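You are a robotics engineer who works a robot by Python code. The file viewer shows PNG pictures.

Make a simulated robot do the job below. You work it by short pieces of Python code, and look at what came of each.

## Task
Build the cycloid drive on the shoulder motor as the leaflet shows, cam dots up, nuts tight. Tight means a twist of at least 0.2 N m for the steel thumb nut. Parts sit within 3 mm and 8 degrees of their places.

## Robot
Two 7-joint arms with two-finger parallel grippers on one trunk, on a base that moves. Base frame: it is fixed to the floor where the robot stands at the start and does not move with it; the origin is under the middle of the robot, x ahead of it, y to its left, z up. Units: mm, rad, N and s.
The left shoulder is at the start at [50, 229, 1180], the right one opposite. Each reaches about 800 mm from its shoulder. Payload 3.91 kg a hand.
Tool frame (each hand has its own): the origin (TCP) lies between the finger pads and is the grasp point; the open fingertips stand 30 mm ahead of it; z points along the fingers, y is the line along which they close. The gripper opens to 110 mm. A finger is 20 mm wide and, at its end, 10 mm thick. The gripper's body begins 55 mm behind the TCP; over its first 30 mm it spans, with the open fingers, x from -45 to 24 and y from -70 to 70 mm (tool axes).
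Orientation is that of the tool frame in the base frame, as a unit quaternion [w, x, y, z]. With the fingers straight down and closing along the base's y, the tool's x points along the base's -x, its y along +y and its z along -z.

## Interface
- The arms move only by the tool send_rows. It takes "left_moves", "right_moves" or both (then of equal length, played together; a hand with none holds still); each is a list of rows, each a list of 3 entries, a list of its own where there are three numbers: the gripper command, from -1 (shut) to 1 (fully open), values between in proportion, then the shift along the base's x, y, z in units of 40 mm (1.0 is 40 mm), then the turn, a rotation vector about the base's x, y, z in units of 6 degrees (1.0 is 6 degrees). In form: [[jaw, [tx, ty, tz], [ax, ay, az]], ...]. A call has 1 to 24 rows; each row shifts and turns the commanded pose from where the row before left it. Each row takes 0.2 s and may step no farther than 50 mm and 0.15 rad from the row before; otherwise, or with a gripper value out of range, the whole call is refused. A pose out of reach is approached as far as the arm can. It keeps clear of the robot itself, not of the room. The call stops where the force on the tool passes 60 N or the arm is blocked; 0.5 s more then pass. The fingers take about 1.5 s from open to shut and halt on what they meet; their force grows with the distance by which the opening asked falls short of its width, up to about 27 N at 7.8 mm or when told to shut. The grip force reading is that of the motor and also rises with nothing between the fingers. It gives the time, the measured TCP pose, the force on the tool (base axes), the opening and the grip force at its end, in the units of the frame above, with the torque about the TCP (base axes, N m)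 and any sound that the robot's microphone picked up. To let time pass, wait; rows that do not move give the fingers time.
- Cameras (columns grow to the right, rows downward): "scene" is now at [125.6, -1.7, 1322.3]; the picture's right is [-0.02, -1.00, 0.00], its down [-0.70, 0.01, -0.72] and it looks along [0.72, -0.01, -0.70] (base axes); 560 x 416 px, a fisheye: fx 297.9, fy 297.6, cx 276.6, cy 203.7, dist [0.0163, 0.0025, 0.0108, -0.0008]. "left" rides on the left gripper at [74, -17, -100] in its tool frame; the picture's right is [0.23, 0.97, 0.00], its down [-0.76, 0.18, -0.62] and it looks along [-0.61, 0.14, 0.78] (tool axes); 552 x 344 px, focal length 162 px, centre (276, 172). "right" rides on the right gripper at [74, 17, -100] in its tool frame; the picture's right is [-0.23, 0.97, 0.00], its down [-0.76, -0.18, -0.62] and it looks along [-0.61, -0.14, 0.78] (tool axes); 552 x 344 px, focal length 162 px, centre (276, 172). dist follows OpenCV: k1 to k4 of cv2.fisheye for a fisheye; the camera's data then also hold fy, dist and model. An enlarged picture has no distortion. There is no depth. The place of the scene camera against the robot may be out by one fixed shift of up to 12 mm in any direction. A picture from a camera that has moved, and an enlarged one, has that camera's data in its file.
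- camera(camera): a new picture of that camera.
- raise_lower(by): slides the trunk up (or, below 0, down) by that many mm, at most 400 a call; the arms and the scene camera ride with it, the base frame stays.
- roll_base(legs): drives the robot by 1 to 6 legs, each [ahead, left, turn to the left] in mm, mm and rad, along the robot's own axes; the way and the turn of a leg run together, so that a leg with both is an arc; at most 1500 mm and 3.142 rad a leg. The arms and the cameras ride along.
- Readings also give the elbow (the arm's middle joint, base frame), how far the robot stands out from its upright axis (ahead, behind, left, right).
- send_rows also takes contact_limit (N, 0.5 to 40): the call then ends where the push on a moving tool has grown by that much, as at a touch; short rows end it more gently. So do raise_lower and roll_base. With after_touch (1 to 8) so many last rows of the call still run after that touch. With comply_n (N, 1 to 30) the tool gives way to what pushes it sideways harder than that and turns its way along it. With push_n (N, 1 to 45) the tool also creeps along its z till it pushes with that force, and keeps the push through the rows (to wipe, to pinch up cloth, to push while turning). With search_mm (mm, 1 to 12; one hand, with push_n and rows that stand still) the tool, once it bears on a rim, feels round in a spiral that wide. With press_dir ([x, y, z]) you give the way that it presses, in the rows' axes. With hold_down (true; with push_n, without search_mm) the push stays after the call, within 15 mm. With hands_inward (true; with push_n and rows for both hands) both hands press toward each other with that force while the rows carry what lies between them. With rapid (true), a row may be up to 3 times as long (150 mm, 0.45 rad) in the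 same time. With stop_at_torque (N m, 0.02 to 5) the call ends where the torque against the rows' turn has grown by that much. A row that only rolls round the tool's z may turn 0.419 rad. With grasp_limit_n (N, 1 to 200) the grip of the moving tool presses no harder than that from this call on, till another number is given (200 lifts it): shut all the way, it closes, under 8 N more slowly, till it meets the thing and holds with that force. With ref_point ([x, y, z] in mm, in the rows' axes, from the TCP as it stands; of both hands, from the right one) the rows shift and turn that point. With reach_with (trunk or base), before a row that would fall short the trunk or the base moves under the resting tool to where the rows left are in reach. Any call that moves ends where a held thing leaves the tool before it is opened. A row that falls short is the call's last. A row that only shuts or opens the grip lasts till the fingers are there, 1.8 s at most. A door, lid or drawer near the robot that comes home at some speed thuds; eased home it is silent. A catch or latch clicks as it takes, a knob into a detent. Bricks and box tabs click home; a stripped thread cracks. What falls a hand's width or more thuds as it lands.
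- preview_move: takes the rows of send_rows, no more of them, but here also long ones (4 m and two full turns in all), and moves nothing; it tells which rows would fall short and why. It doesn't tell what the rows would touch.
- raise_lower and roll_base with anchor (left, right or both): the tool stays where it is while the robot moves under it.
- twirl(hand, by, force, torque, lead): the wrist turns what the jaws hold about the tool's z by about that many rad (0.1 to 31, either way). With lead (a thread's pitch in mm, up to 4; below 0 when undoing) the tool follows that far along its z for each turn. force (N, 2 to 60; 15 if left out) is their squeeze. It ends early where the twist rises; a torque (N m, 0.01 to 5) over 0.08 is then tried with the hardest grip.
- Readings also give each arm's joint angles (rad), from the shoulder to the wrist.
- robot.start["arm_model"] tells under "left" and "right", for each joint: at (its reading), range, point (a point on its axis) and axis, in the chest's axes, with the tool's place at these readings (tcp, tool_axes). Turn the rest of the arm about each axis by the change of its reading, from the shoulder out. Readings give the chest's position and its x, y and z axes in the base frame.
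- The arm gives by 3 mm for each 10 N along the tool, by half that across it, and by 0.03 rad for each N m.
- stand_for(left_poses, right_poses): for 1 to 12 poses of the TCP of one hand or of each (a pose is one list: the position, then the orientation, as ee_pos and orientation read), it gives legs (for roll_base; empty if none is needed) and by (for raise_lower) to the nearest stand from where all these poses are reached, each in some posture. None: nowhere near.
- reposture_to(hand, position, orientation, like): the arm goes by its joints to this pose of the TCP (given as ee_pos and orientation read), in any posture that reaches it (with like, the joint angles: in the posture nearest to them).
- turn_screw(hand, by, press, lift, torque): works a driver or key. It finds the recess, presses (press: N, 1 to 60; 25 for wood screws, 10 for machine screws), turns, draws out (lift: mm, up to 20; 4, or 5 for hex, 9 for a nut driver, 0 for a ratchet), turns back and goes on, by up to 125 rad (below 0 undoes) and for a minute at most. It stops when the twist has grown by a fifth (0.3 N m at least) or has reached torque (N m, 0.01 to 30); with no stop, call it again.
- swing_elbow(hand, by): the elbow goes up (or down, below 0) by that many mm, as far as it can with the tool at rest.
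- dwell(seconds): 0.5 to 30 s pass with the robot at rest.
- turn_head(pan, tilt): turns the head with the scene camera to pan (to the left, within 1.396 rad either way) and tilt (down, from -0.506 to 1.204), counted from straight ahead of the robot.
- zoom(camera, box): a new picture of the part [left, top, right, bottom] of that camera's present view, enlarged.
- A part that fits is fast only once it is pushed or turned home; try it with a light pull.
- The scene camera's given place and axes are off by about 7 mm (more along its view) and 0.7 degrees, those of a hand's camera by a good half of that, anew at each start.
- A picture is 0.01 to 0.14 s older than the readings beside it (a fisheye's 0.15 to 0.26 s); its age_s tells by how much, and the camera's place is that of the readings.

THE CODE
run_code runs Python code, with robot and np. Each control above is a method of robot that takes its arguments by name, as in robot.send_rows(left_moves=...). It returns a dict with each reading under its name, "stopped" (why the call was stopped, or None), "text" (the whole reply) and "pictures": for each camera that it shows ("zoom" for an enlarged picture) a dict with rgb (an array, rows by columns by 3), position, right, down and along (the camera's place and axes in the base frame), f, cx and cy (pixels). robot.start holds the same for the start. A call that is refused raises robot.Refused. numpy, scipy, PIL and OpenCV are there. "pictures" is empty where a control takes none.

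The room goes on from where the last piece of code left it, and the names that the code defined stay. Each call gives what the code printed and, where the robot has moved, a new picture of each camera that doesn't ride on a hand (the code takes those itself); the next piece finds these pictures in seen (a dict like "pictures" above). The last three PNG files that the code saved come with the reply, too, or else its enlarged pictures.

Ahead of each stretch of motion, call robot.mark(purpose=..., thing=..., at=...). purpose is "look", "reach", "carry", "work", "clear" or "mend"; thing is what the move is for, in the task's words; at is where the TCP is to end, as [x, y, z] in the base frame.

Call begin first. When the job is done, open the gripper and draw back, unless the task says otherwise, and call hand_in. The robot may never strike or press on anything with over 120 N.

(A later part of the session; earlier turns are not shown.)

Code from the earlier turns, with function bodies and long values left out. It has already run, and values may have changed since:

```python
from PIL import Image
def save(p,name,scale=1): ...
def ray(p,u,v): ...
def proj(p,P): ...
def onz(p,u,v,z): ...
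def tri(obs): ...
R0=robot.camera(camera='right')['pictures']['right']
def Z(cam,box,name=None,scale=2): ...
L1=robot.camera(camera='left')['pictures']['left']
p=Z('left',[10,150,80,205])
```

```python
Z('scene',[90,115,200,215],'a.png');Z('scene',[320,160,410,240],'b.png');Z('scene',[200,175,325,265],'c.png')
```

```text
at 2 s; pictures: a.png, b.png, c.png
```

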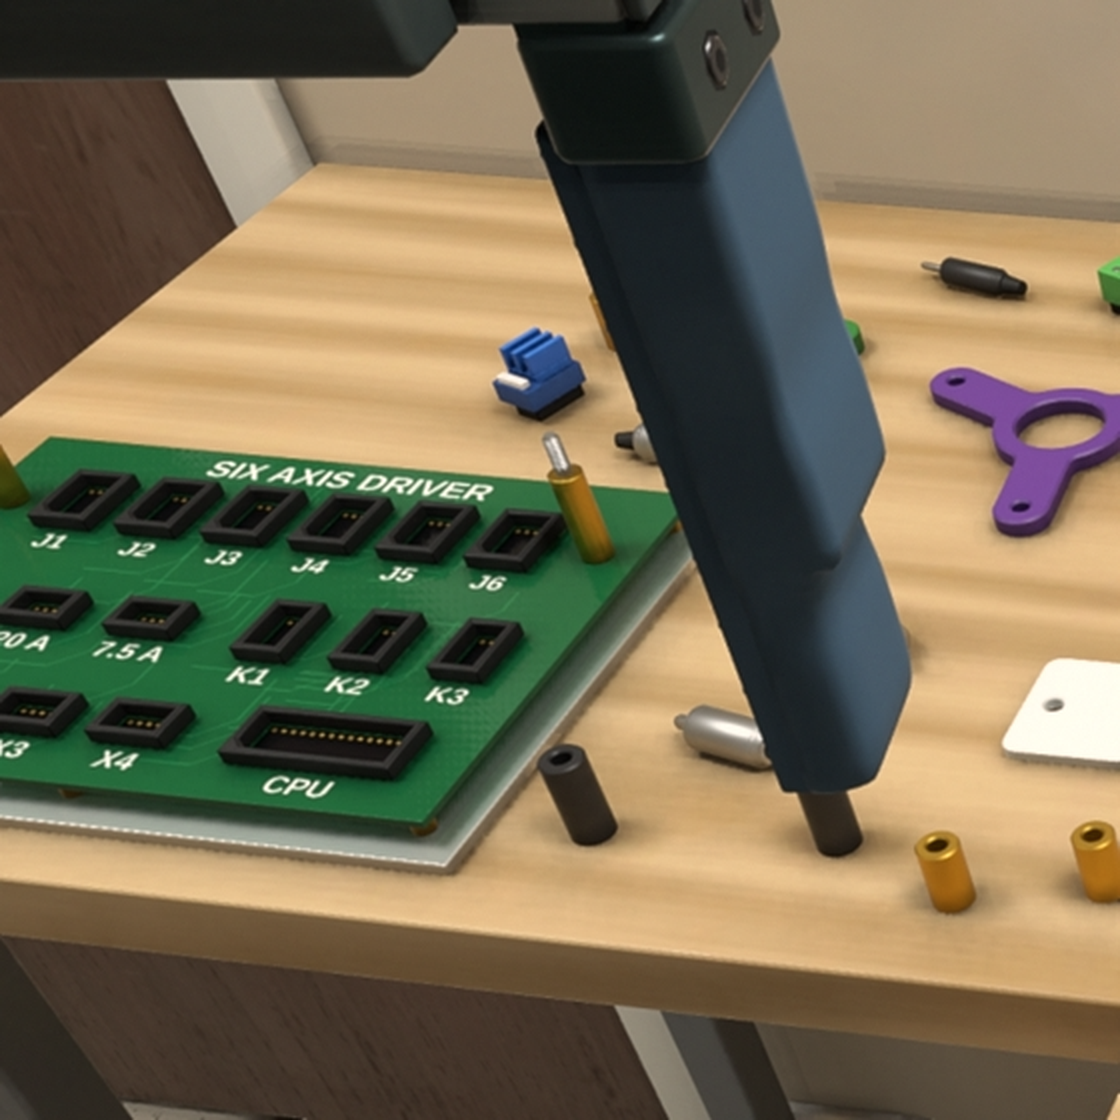

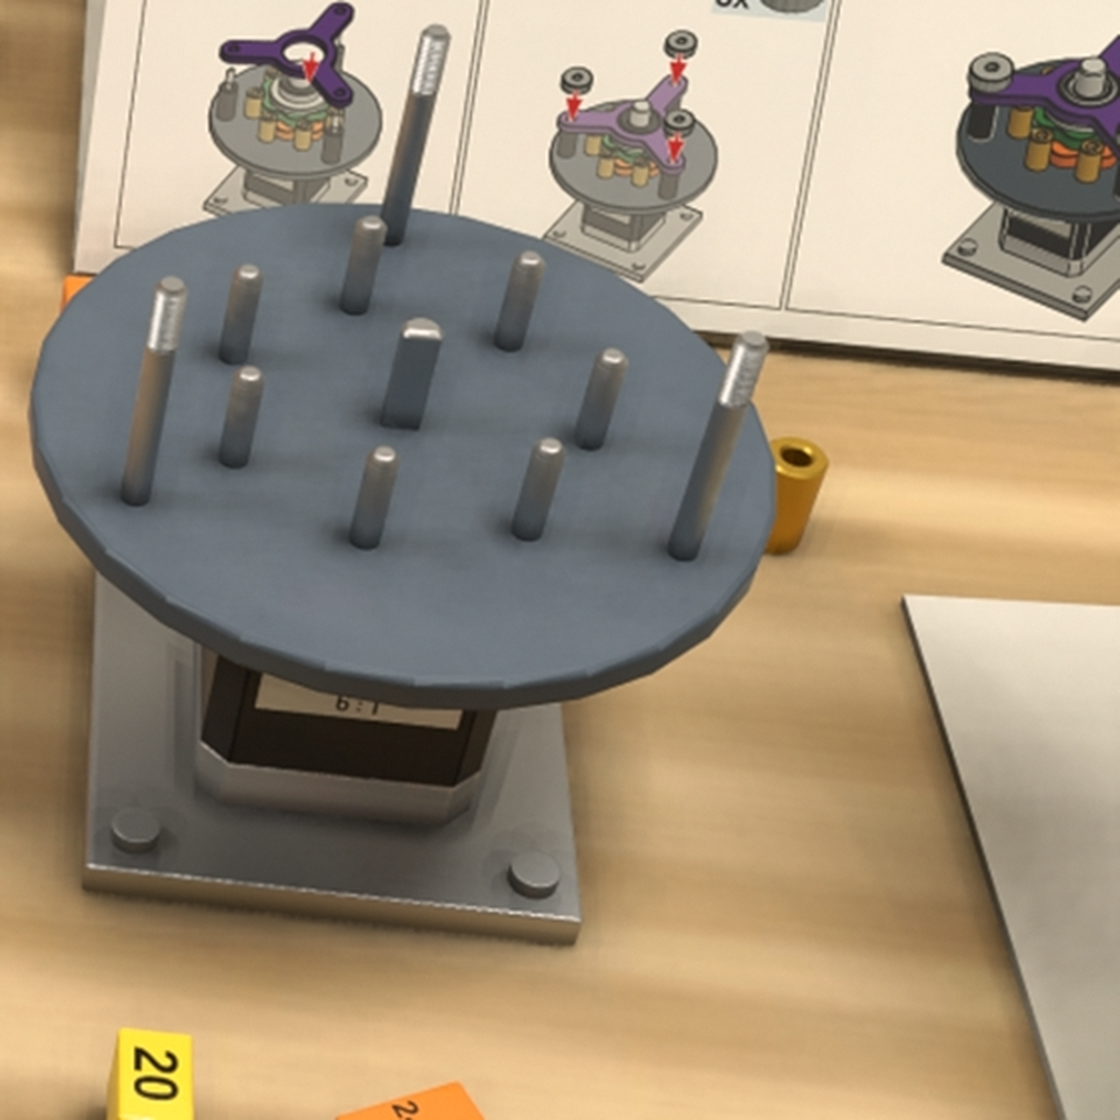

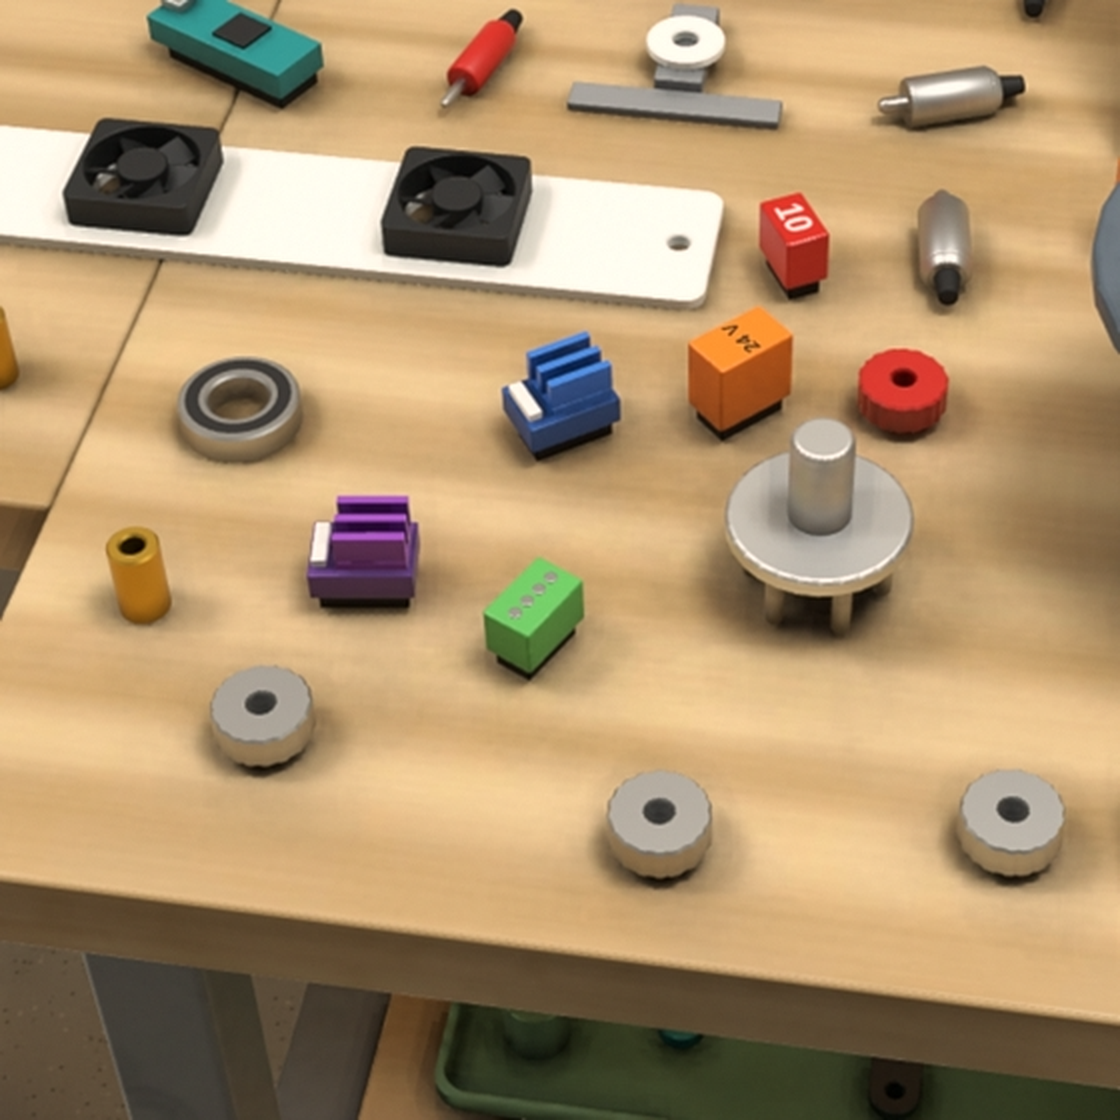

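```python
S1=robot.camera(camera='scene')['pictures']['scene']
for n,(u,v,z) in dict(rollA=(214,225,815),rollB=(198,200,815),rollC=(180,201,815),rollD=(386,197,815),spA=(140,193,815),spB=(167,194,815),red=(318,131,820),orange=(244,130,820),spider=(196,145,820),washer=(276,162,825),bearing=(225,203,820),flange=(291,216,840),green=(170,135,820),tabcornerL=(190,255,815),tab2=(205,214,815),tab2L=(47,192,815),tabR=(420,279,815),back=(300,125,815),backL=(117,118,815),leafL=(326,172,815),leafR=(423,184,815)).items():
    print(n,onz(S1,u,v,z))
down=[0,0,1,0]
for P in [[960,-130,850],[940,100,850],[600,-180,950],[900,330,850]]:
    for h in ['left','right']:
        try:
            r=robot.stand_for(**{h+'_poses':[P+down]}); print(P,h,r['text'])
        except Exception as e: print(P,h,e)
```

```text
rollA [579.31 135.22 815.  ]
rollB [664.36 188.22 815.  ]
rollC [661.65 235.94 815.  ]
rollD [ 667.53 -297.88  815.  ]
spA [695.89 361.68 815.  ]
spB [689.38 279.05 815.  ]
red [ 988.48 -155.3   820.  ]
orange [998.45  92.34 820.  ]
spider [914.4  240.84 820.  ]
washer [805.89 -11.9  825.  ]
bearing [646.96 115.75 820.  ]
flange [581.79 -41.85 840.  ]
green [987.09 349.5  820.  ]
tabcornerL [492.86 177.75 815.  ]
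tab2 [614.9 162.1 815. ]
tab2L [713.74 719.89 815.  ]
tabR [ 415.31 -308.03  815.  ]
back [1037.82  -98.94  815.  ]
backL [1172.37  646.76  815.  ]
leafL [ 771.58 -150.62  815.  ]
leafR [ 720.99 -431.9   815.  ]
[960, -130, 850] left legs: [[225.0, -75.0, 0.0], [0.0, 0.0, -1.047]]
by: -100.0
[960, -130, 850] right legs: [[225.0, -75.0, 0.0], [0.0, 0.0, 1.047]]
by: -100.0
[940, 100, 850] left legs: [[225.0, 0.0, 0.0], [0.0, 0.0, -1.047]]
by: -100.0
[940, 100, 850] right legs: [[375.0, 450.0, 0.0], [0.0, 0.0, 0.262]]
by: -100.0
[600, -180, 950] left legs: [[150.0, -150.0, 0.0]]
by: 0.0
[600, -180, 950] right legs: [[75.0, 0.0, 0.0]]
by: 0.0
[900, 330, 850] left legs: [[225.0, 150.0, 0.0], [0.0, 0.0, -1.047]]
by: 0.0
[900, 330, 850] right legs: [[375.0, 450.0, 0.0]]
by: -100.0
at 2 s; pictures: scene
```

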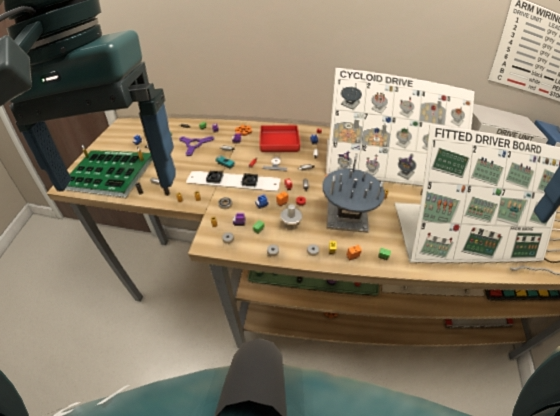

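```python
for z in [0,50,100,150]:
    print(z,onz(L1,568/2,54/2,z),onz(L1,425/2,10/2,z))
print('leg foot',onz(S1,240,346,0),onz(L1,533/2,190/2,0),onz(R0,645/2,150/2,0))
print('leg2 foot',onz(S1,139,300,0),onz(L1,650/2,275/2,0),onz(R0,808/2,182/2,0))
print('leg3 foot',onz(S1,512,356,0),onz(R0,242/2,183/2,0))
Z('left',[180,0,360,140],'a.png')
Z('scene',[200,240,420,380],'b.png')
R1=robot.camera(camera='right')['pictures']['right'];save(R1,'c.png',2)
```

```text
0 [164.64 160.52   0.  ] [ 166.89 -251.35    0.  ]
50 [167.8  159.41  50.  ] [ 169.96 -236.47   50.  ]
100 [170.95 158.31 100.  ] [ 173.02 -221.58  100.  ]
150 [174.11 157.2  150.  ] [ 176.09 -206.7   150.  ]
leg foot [566.49 155.65   0.  ] [555.55 131.39   0.  ] [557.37 153.72   0.  ]
leg2 foot [780.98 699.25   0.  ] [775.84 691.49   0.  ] [783.59 698.17   0.  ]
leg3 foot [  340.78 -1214.12     0.  ] [  338.64 -1214.75     0.  ]
at 2 s; pictures: a.png, b.png, c.png
```

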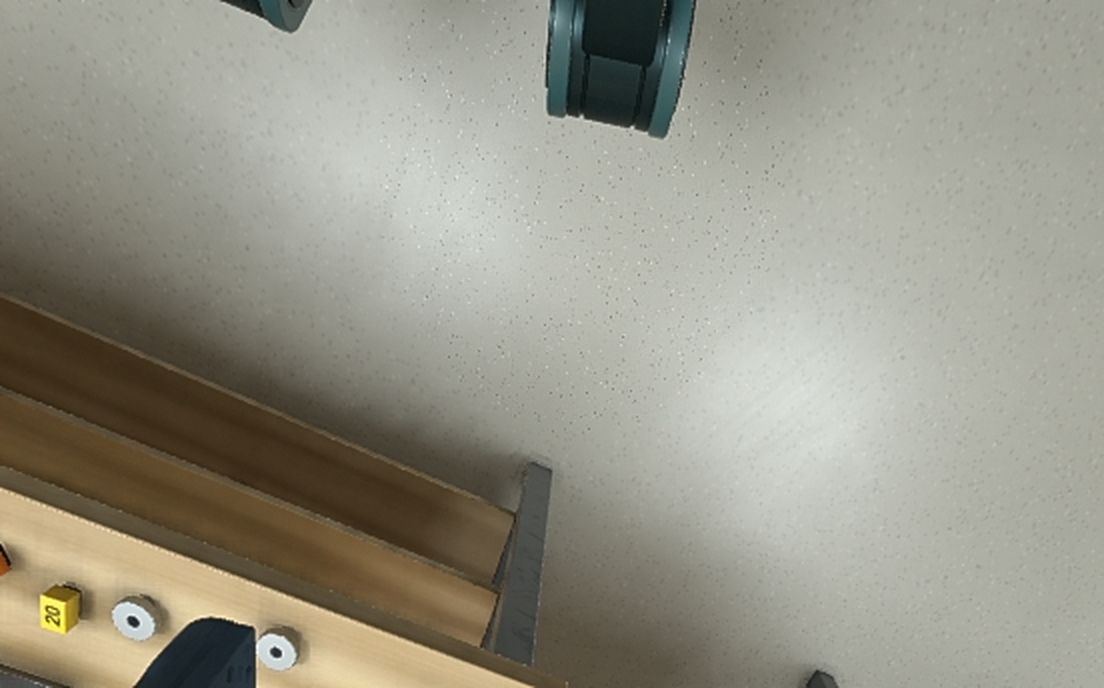

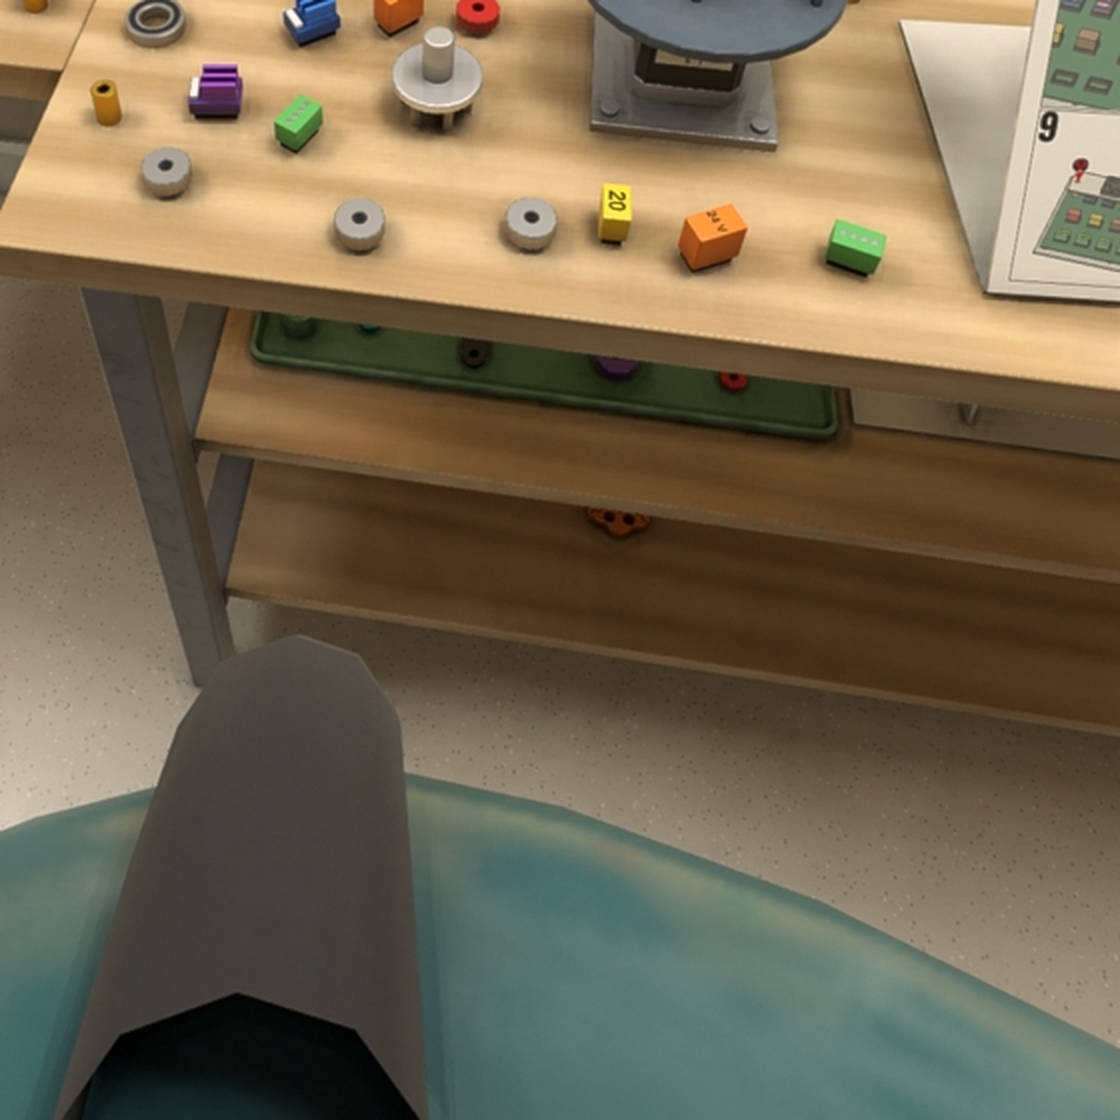

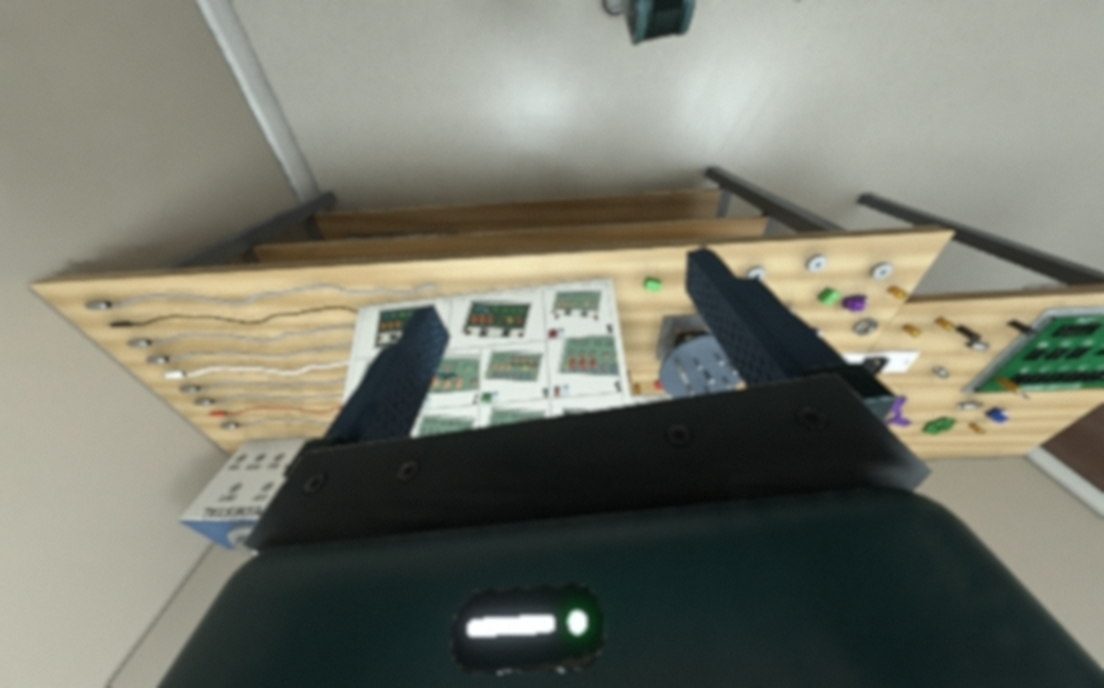

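```python
Z('right',[430,135,530,230],'a.png')
Z('right',[295,145,395,210],'b.png')
Z('left',[240,160,345,225],'c.png')
```

```text
at 2 s; pictures: a.png, b.png, c.png
```

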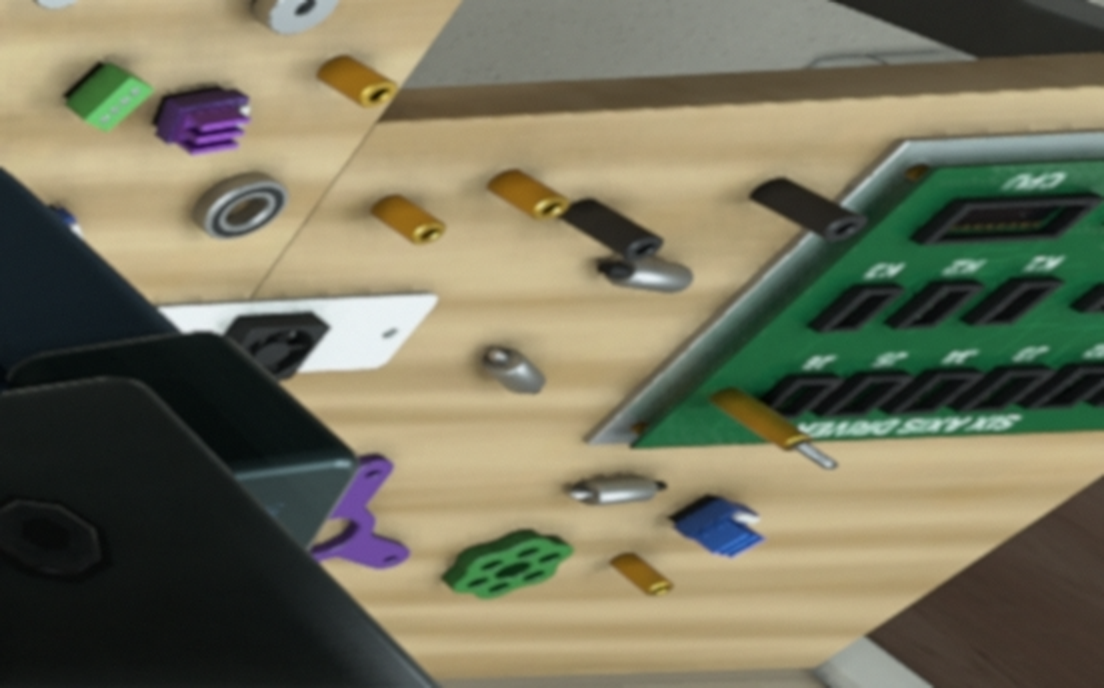

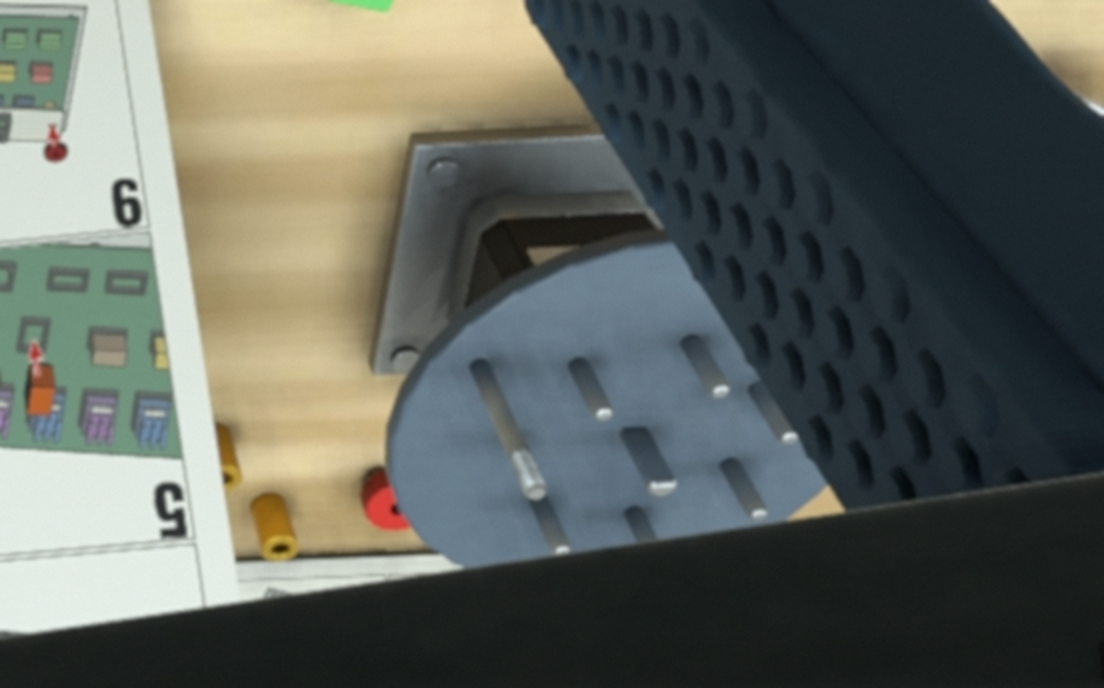

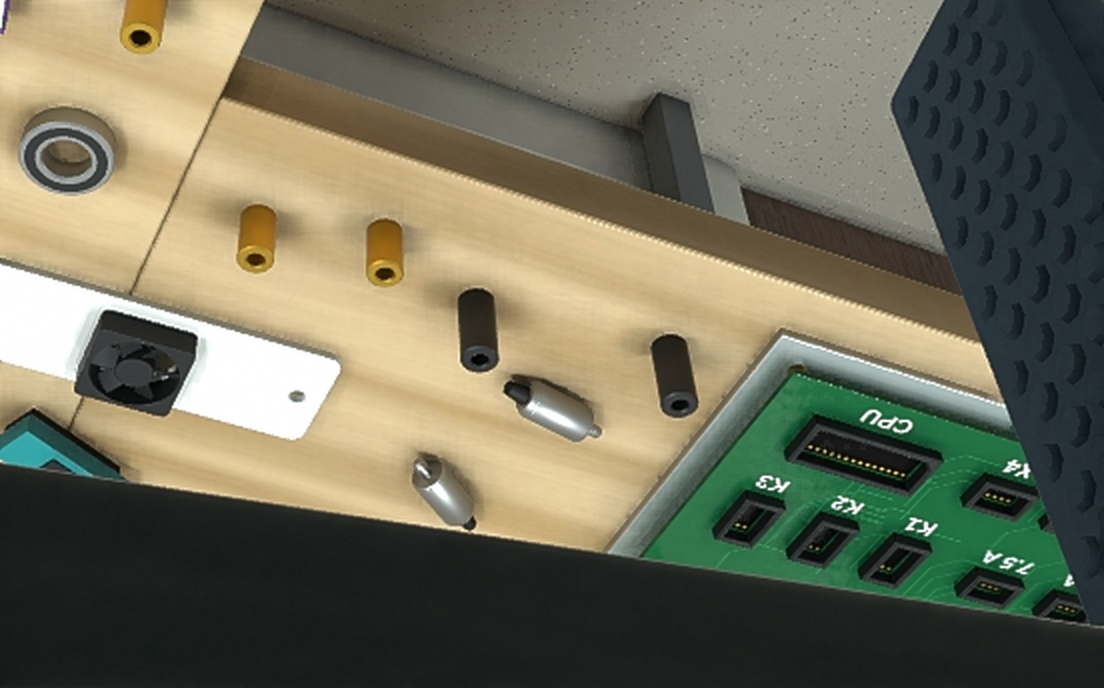

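```python
zl=Z('left',[0,150,130,265]);zs=Z('scene',[320,55,480,200]);zb=Z('scene',[200,240,420,380]);zw=Z('left',[180,0,360,140])
print('board leaflet top-left',tri([(zl,108/2,300/2),(zs,650/2,607/2)]))
print('cyc 4 label',tri([(zl,280/2,535/2),(zs,627/2,427/2)]))
print('cyc 3 label',tri([(zl,477/2,567/2),(zs,455/2,416/2)]))
print('cyc 9 label',tri([(zl,405/2,362/2),(zs,590/2,613/2)]))
print('cyc E',tri([(zl,325/2,617/2),(zs,562/2,348/2)]))
A=tri([(zl,280/2,535/2),(zs,627/2,427/2)])[0];B=tri([(zl,405/2,362/2),(zs,590/2,613/2)])[0]
e=np.array([-0.158,-0.987,0]);P0=np.array([771.6,-150.6,815]);up=(A-P0)-e*((A-P0)@e);up/=np.linalg.norm(up);n=np.cross(e,up);print(up)
for nm,(u,v) in dict(tl=(105,312),tr=(1015,358),bl=(35,910)).items():
    o,d=ray(zs,u/2,v/2);print(nm,o+d*((P0-o)@n)/(d@n))
print('low shelf corner',tri([(zb,228/2,593/2),(zw,515/2,512/2)]))
print('mid shelf corner',tri([(zb,197/2,440/2),(zw,498/2,590/2)]))
print('wheel',tri([(L1,432/2,13/2),(R1,688/2,33/2)]))
print('foot of board leaflet',onz(S1,396,204,817))
zr=Z('right',[295,145,395,210]);zr2=Z('right',[430,135,530,230])
print('E',onz(zr,280/2,548/2,840),'D',onz(zr,228/2,476/2,840),'rednut',onz(zr,398/2,510/2,828))
print('F',onz(zr2,657/2,586/2,840),'green',onz(zr2,514/2,569/2,824),'A',onz(zr2,376/2,95/2,840),'B',onz(zr2,428/2,232/2,840),'C',onz(zr2,550/2,208/2,840))
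```

```text
board leaflet top-left (array([ 598.54, -308.27, 1073.14]), [0.6, 0.6])
cyc 4 label (array([ 824.8 , -407.3 , 1045.02]), [0.3, 0.3])
cyc 3 label (array([ 840.85, -332.86, 1044.11]), [0.1, 0.1])
cyc 9 label (array([ 788.2 , -403.26,  970.37]), [0.2, 0.2])
cyc E (array([ 844.1 , -374.25, 1072.57]), [0.7, 0.7])
[ 0.37 -0.06  0.93]
tl [ 877.1  -168.61 1079.38]
tr [ 813.62 -562.72 1078.44]
bl [ 768.5  -152.69  808.26]
low shelf corner (array([565.5 , 117.11, 205.56]), [0.2, 0.2])
mid shelf corner (array([564.56, 117.27, 480.89]), [0.3, 0.3])
wheel (array([195.06, -94.3 , 487.32]), [2.7, 2.7])
foot of board leaflet [ 638.86 -317.1   817.  ]
E [ 702.31 -285.69  840.  ] D [ 660.59 -301.23  840.  ] rednut [ 705.29 -240.23  828.  ]
F [996.2  433.88 840.  ] green [985.22 366.67 824.  ] A [575.41 122.12 840.  ] B [662.37 176.73 840.  ] C [659.6  224.55 840.  ]
at 2 s; pictures: 046_zoom.png, 047_zoom.png, 048_zoom.png
```

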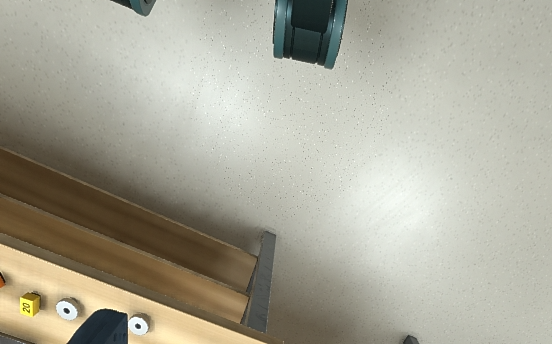

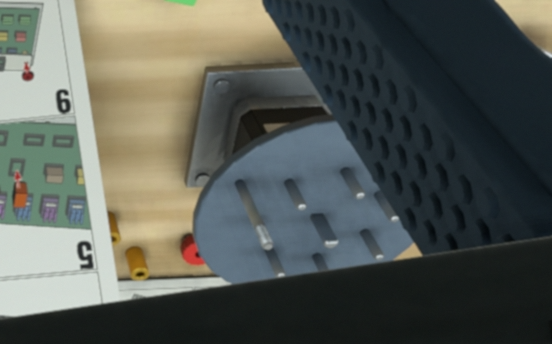

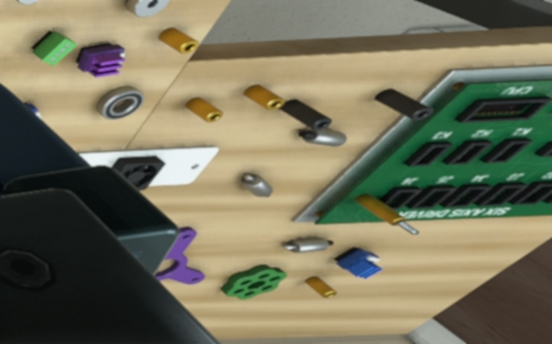

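```python
ST=dict(r=None)
def upd(r):
    ST['r']=r; return r
def base_to(x,y,th,cur,**kw):
    cx,cy,cth=cur
    d=np.array([x-cx,y-cy]);c,s=np.cos(cth),np.sin(cth);d=np.array([c*d[0]+s*d[1],-s*d[0]+c*d[1]])
    t=th-cth
    if abs(t)>1e-3:
        M=np.array([[np.sin(t),-(1-np.cos(t))],[1-np.cos(t),np.sin(t)]])/t; d=np.linalg.solve(M,d)
    return upd(robot.roll_base(legs=[[float(d[0]),float(d[1]),float(t)]],**kw))
robot.mark(purpose='reach',thing='brass rollers and shoulder motor',at=[521,-131,1189])
r=base_to(185,-10,-np.pi/4,(-1.2,-1.9,0));print(r['text'])
r=upd(robot.turn_head(pan=0.35,tilt=0.85));print(r['text'])
L2=robot.camera(camera='left')['pictures']['left'];save(L2,'a.png',2)
R2=robot.camera(camera='right')['pictures']['right'];save(R2,'b.png',2)
S2=robot.camera(camera='scene')['pictures']['scene'];save(S2,'c.png',2)
```

```text
time_s: 5.2
left_ee_pos: [519.3, -127.8, 1188.9]
left_orientation: [0.0, 0.38, 0.925, 0.0]
left_wrist_force: [-0.7, -0.4, 1.0]
left_torque: [-0.01, -0.01, 0.02]
left_finger_gap: 110.1
left_grip_force: 0.0
left_joint angles: [2.096, 0.775, -1.449, 2.08, 2.15, -1.794, 1.395]
left_elbow: [669.9, 123.0, 1301.5]
right_ee_pos: [132.5, -461.7, 1171.0]
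right_orientation: [0.0, 0.38, 0.925, 0.001]
right_wrist_force: [-0.6, 0.0, 0.8]
right_torque: [0.01, 0.0, -0.02]
right_finger_gap: 109.9
right_grip_force: 0.0
right_joint angles: [2.789, 1.463, -2.157, 2.171, -1.094, 2.011, -2.361]
right_elbow: [-133.1, -440.9, 1225.8]
trunk travel left (down, up): [-401.0, 102.0]
robot x, y, heading: [184.2, -8.4, -0.776]
stands out: [365.0, 295.0, 493.0, 600.0]
chest position: [187.7, -8.6, 1181.7]
chest axes: [[0.7114, -0.7027, -0.0001], [0.7027, 0.7114, 0.0002], [-0.0001, -0.0002, 1.0]]
head pan, tilt: [-0.017, 0.773]
time_s: 6.4
left_ee_pos: [519.6, -127.8, 1188.8]
left_orientation: [0.0, 0.38, 0.925, 0.0]
left_wrist_force: [-0.2, 0.0, -0.8]
left_torque: [0.02, -0.02, 0.02]
left_finger_gap: 110.1
left_grip_force: 0.1
left_joint angles: [2.096, 0.775, -1.449, 2.08, 2.15, -1.794, 1.395]
left_elbow: [668.6, 119.0, 1300.9]
right_ee_pos: [132.7, -461.6, 1171.1]
right_orientation: [0.0, 0.38, 0.925, 0.001]
right_wrist_force: [0.1, 0.3, 0.6]
right_torque: [-0.03, -0.03, 0.0]
right_finger_gap: 109.9
right_grip_force: 0.0
right_joint angles: [2.789, 1.463, -2.157, 2.171, -1.094, 2.011, -2.361]
right_elbow: [-133.1, -440.9, 1225.8]
trunk travel left (down, up): [-401.0, 102.0]
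robot x, y, heading: [184.5, -8.5, -0.777]
stands out: [365.0, 295.0, 493.0, 600.0]
chest position: [188.1, -8.5, 1181.7]
chest axes: [[0.7112, -0.703, 0.0], [0.703, 0.7112, 0.0], [0.0, 0.0, 1.0]]
head pan, tilt: [0.349, 0.85]
at 6 s; pictures: scene, a.png, b.png, c.png
```

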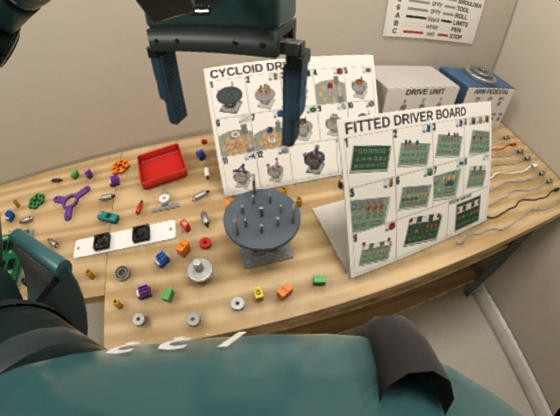

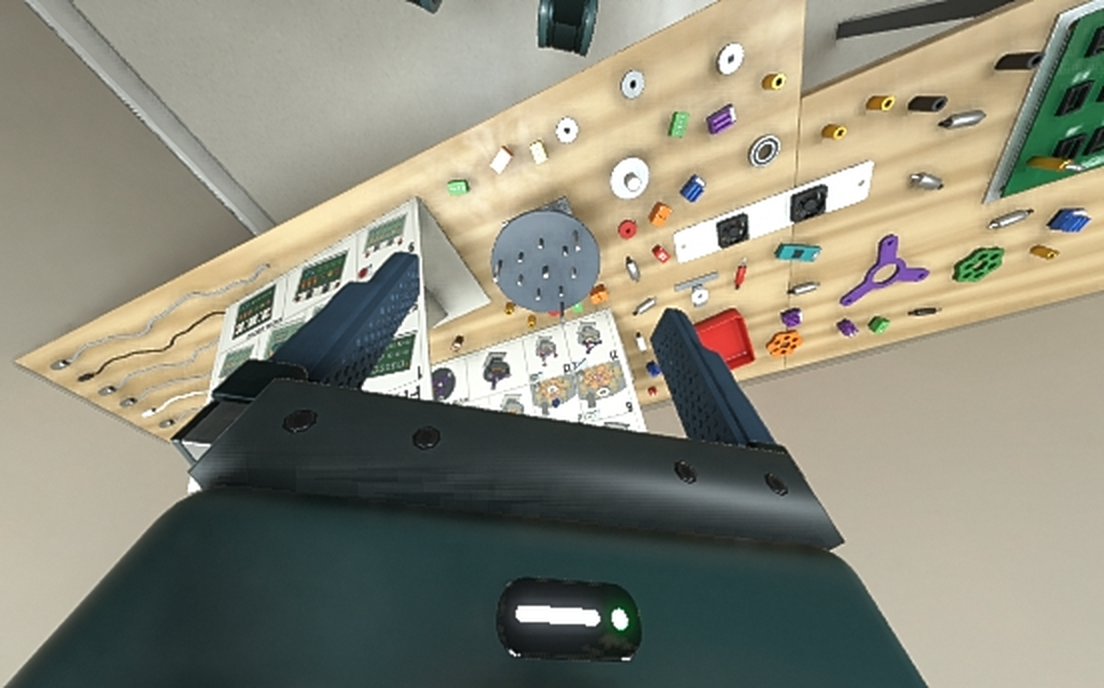

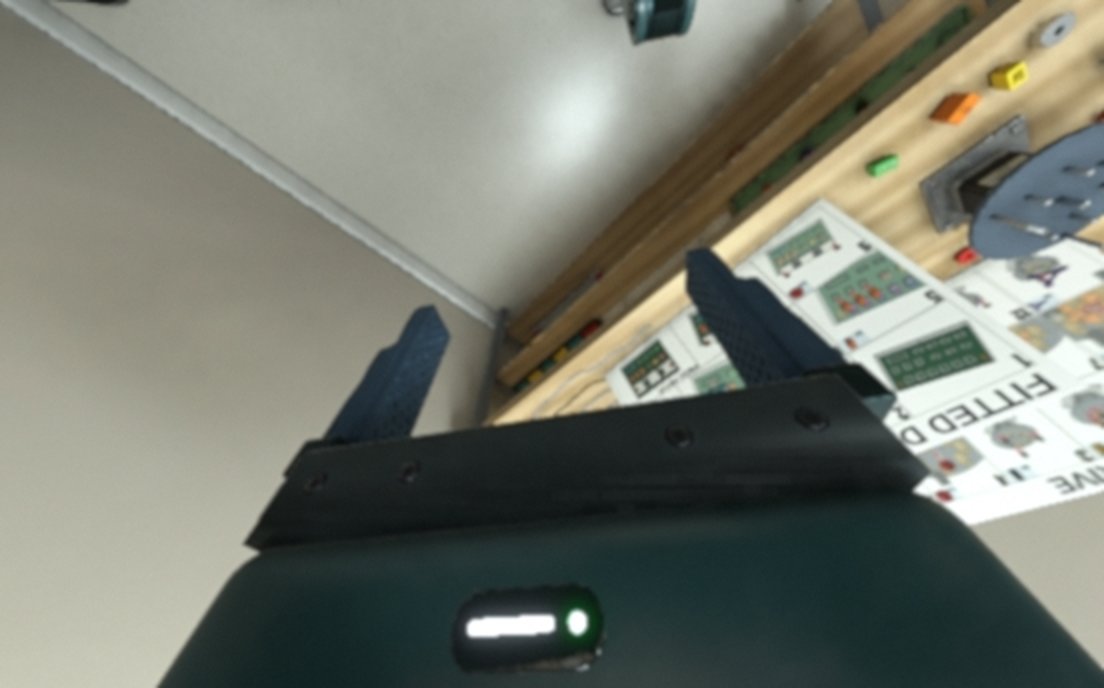

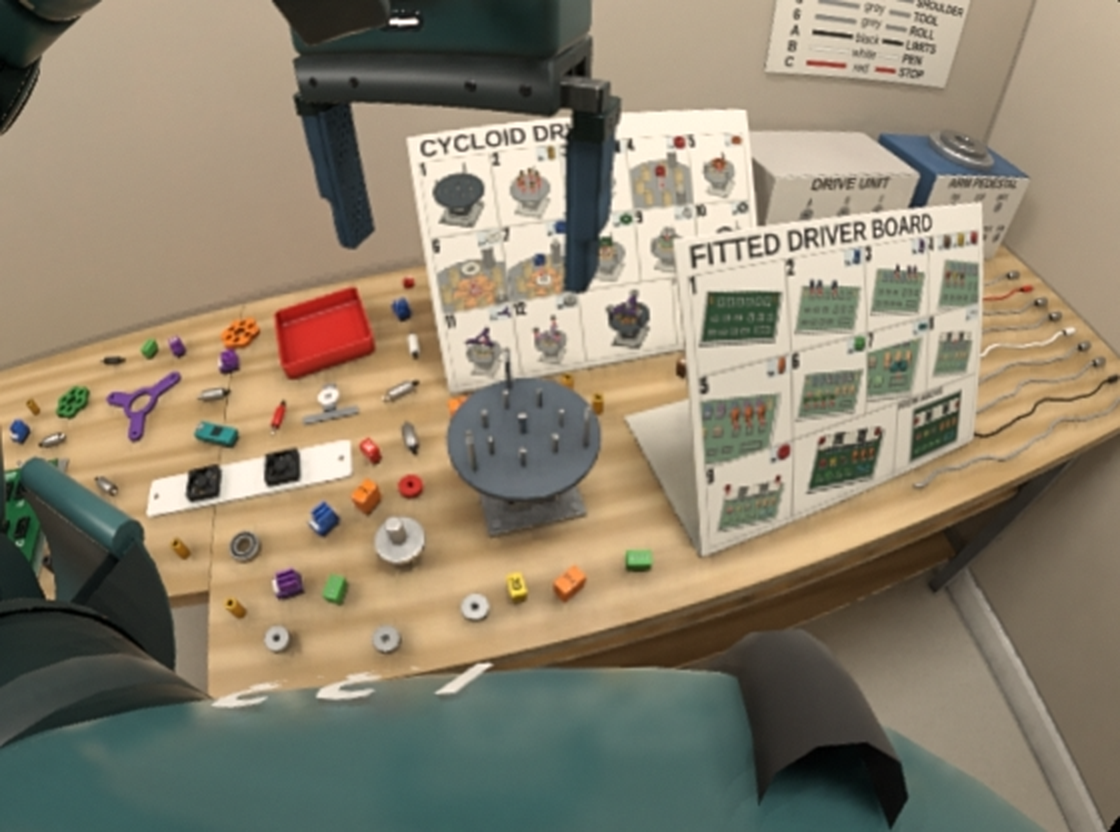

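```python
zL2=Z('left',[210,95,320,185],'a.png')
Z('right',[350,0,500,120],'b.png')
zS2=Z('scene',[205,160,355,280],'c.png')
```

```text
at 6 s; pictures: a.png, b.png, c.png
```

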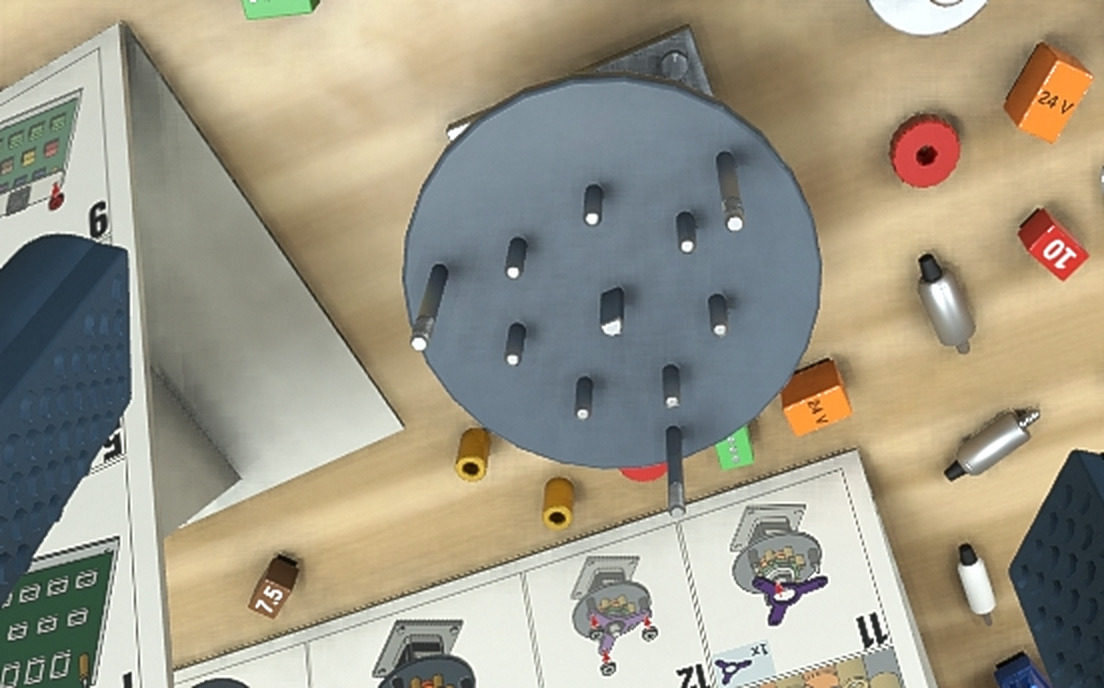

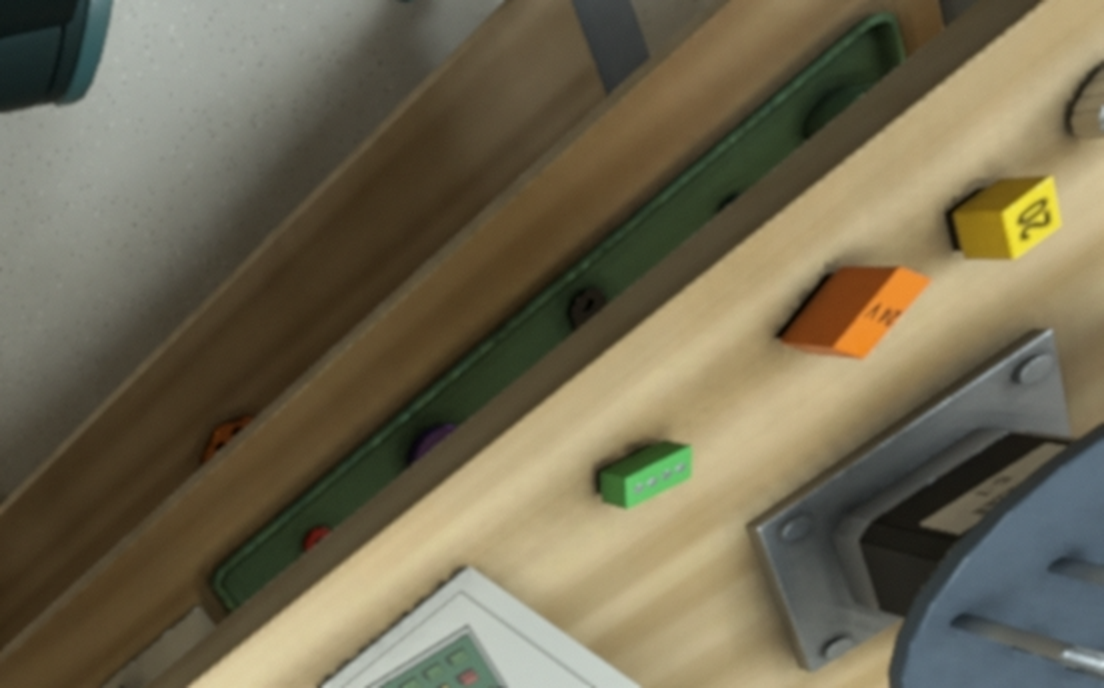

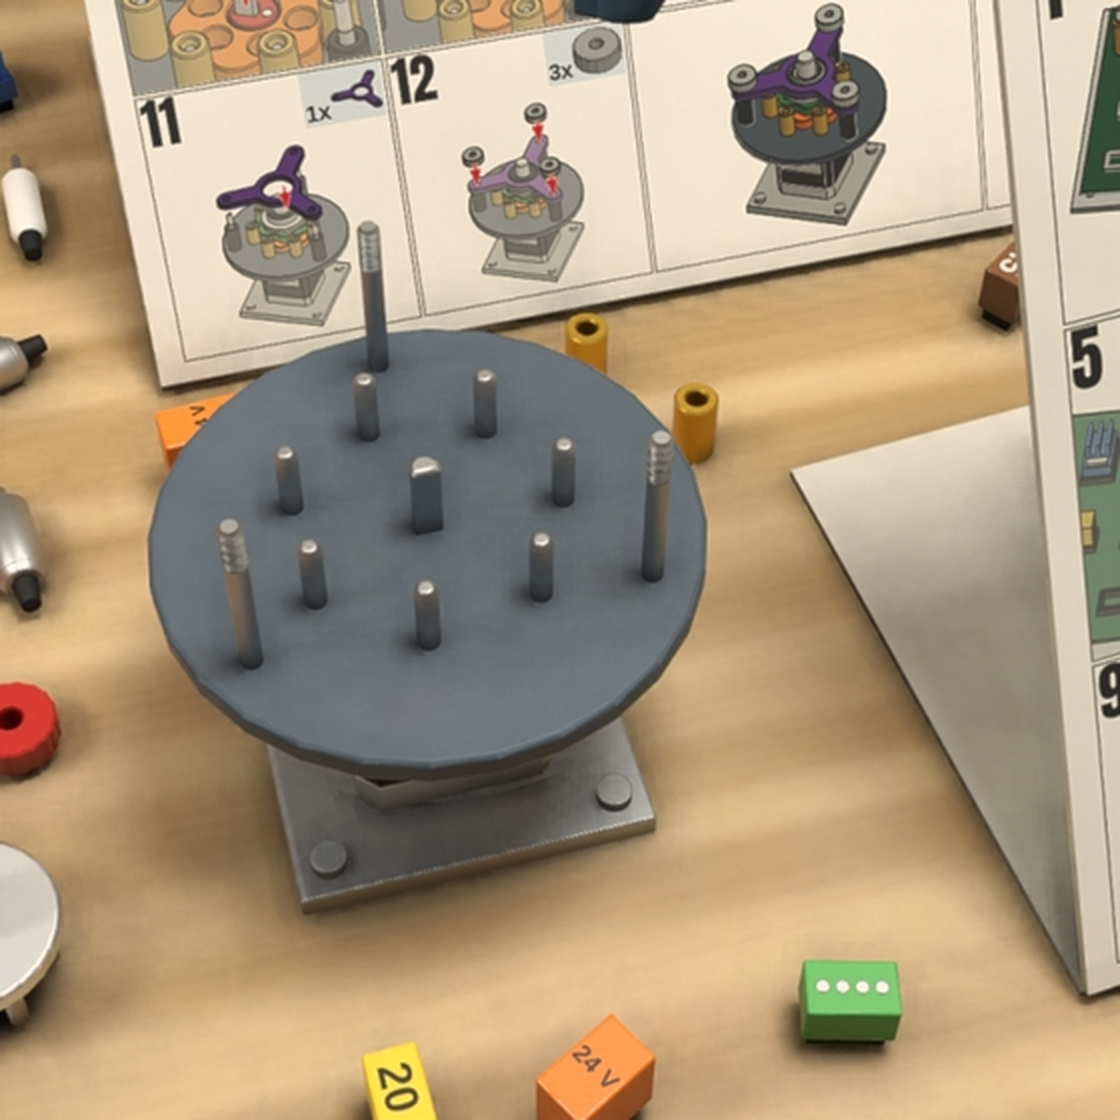

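```python
zL2b=Z('left',[400,0,552,175],'a.png')
zL2c=Z('left',[300,100,440,205],'b.png')
Z('scene',[440,90,560,260],'c.png')
```

```text
at 6 s; pictures: a.png, b.png, c.png
```

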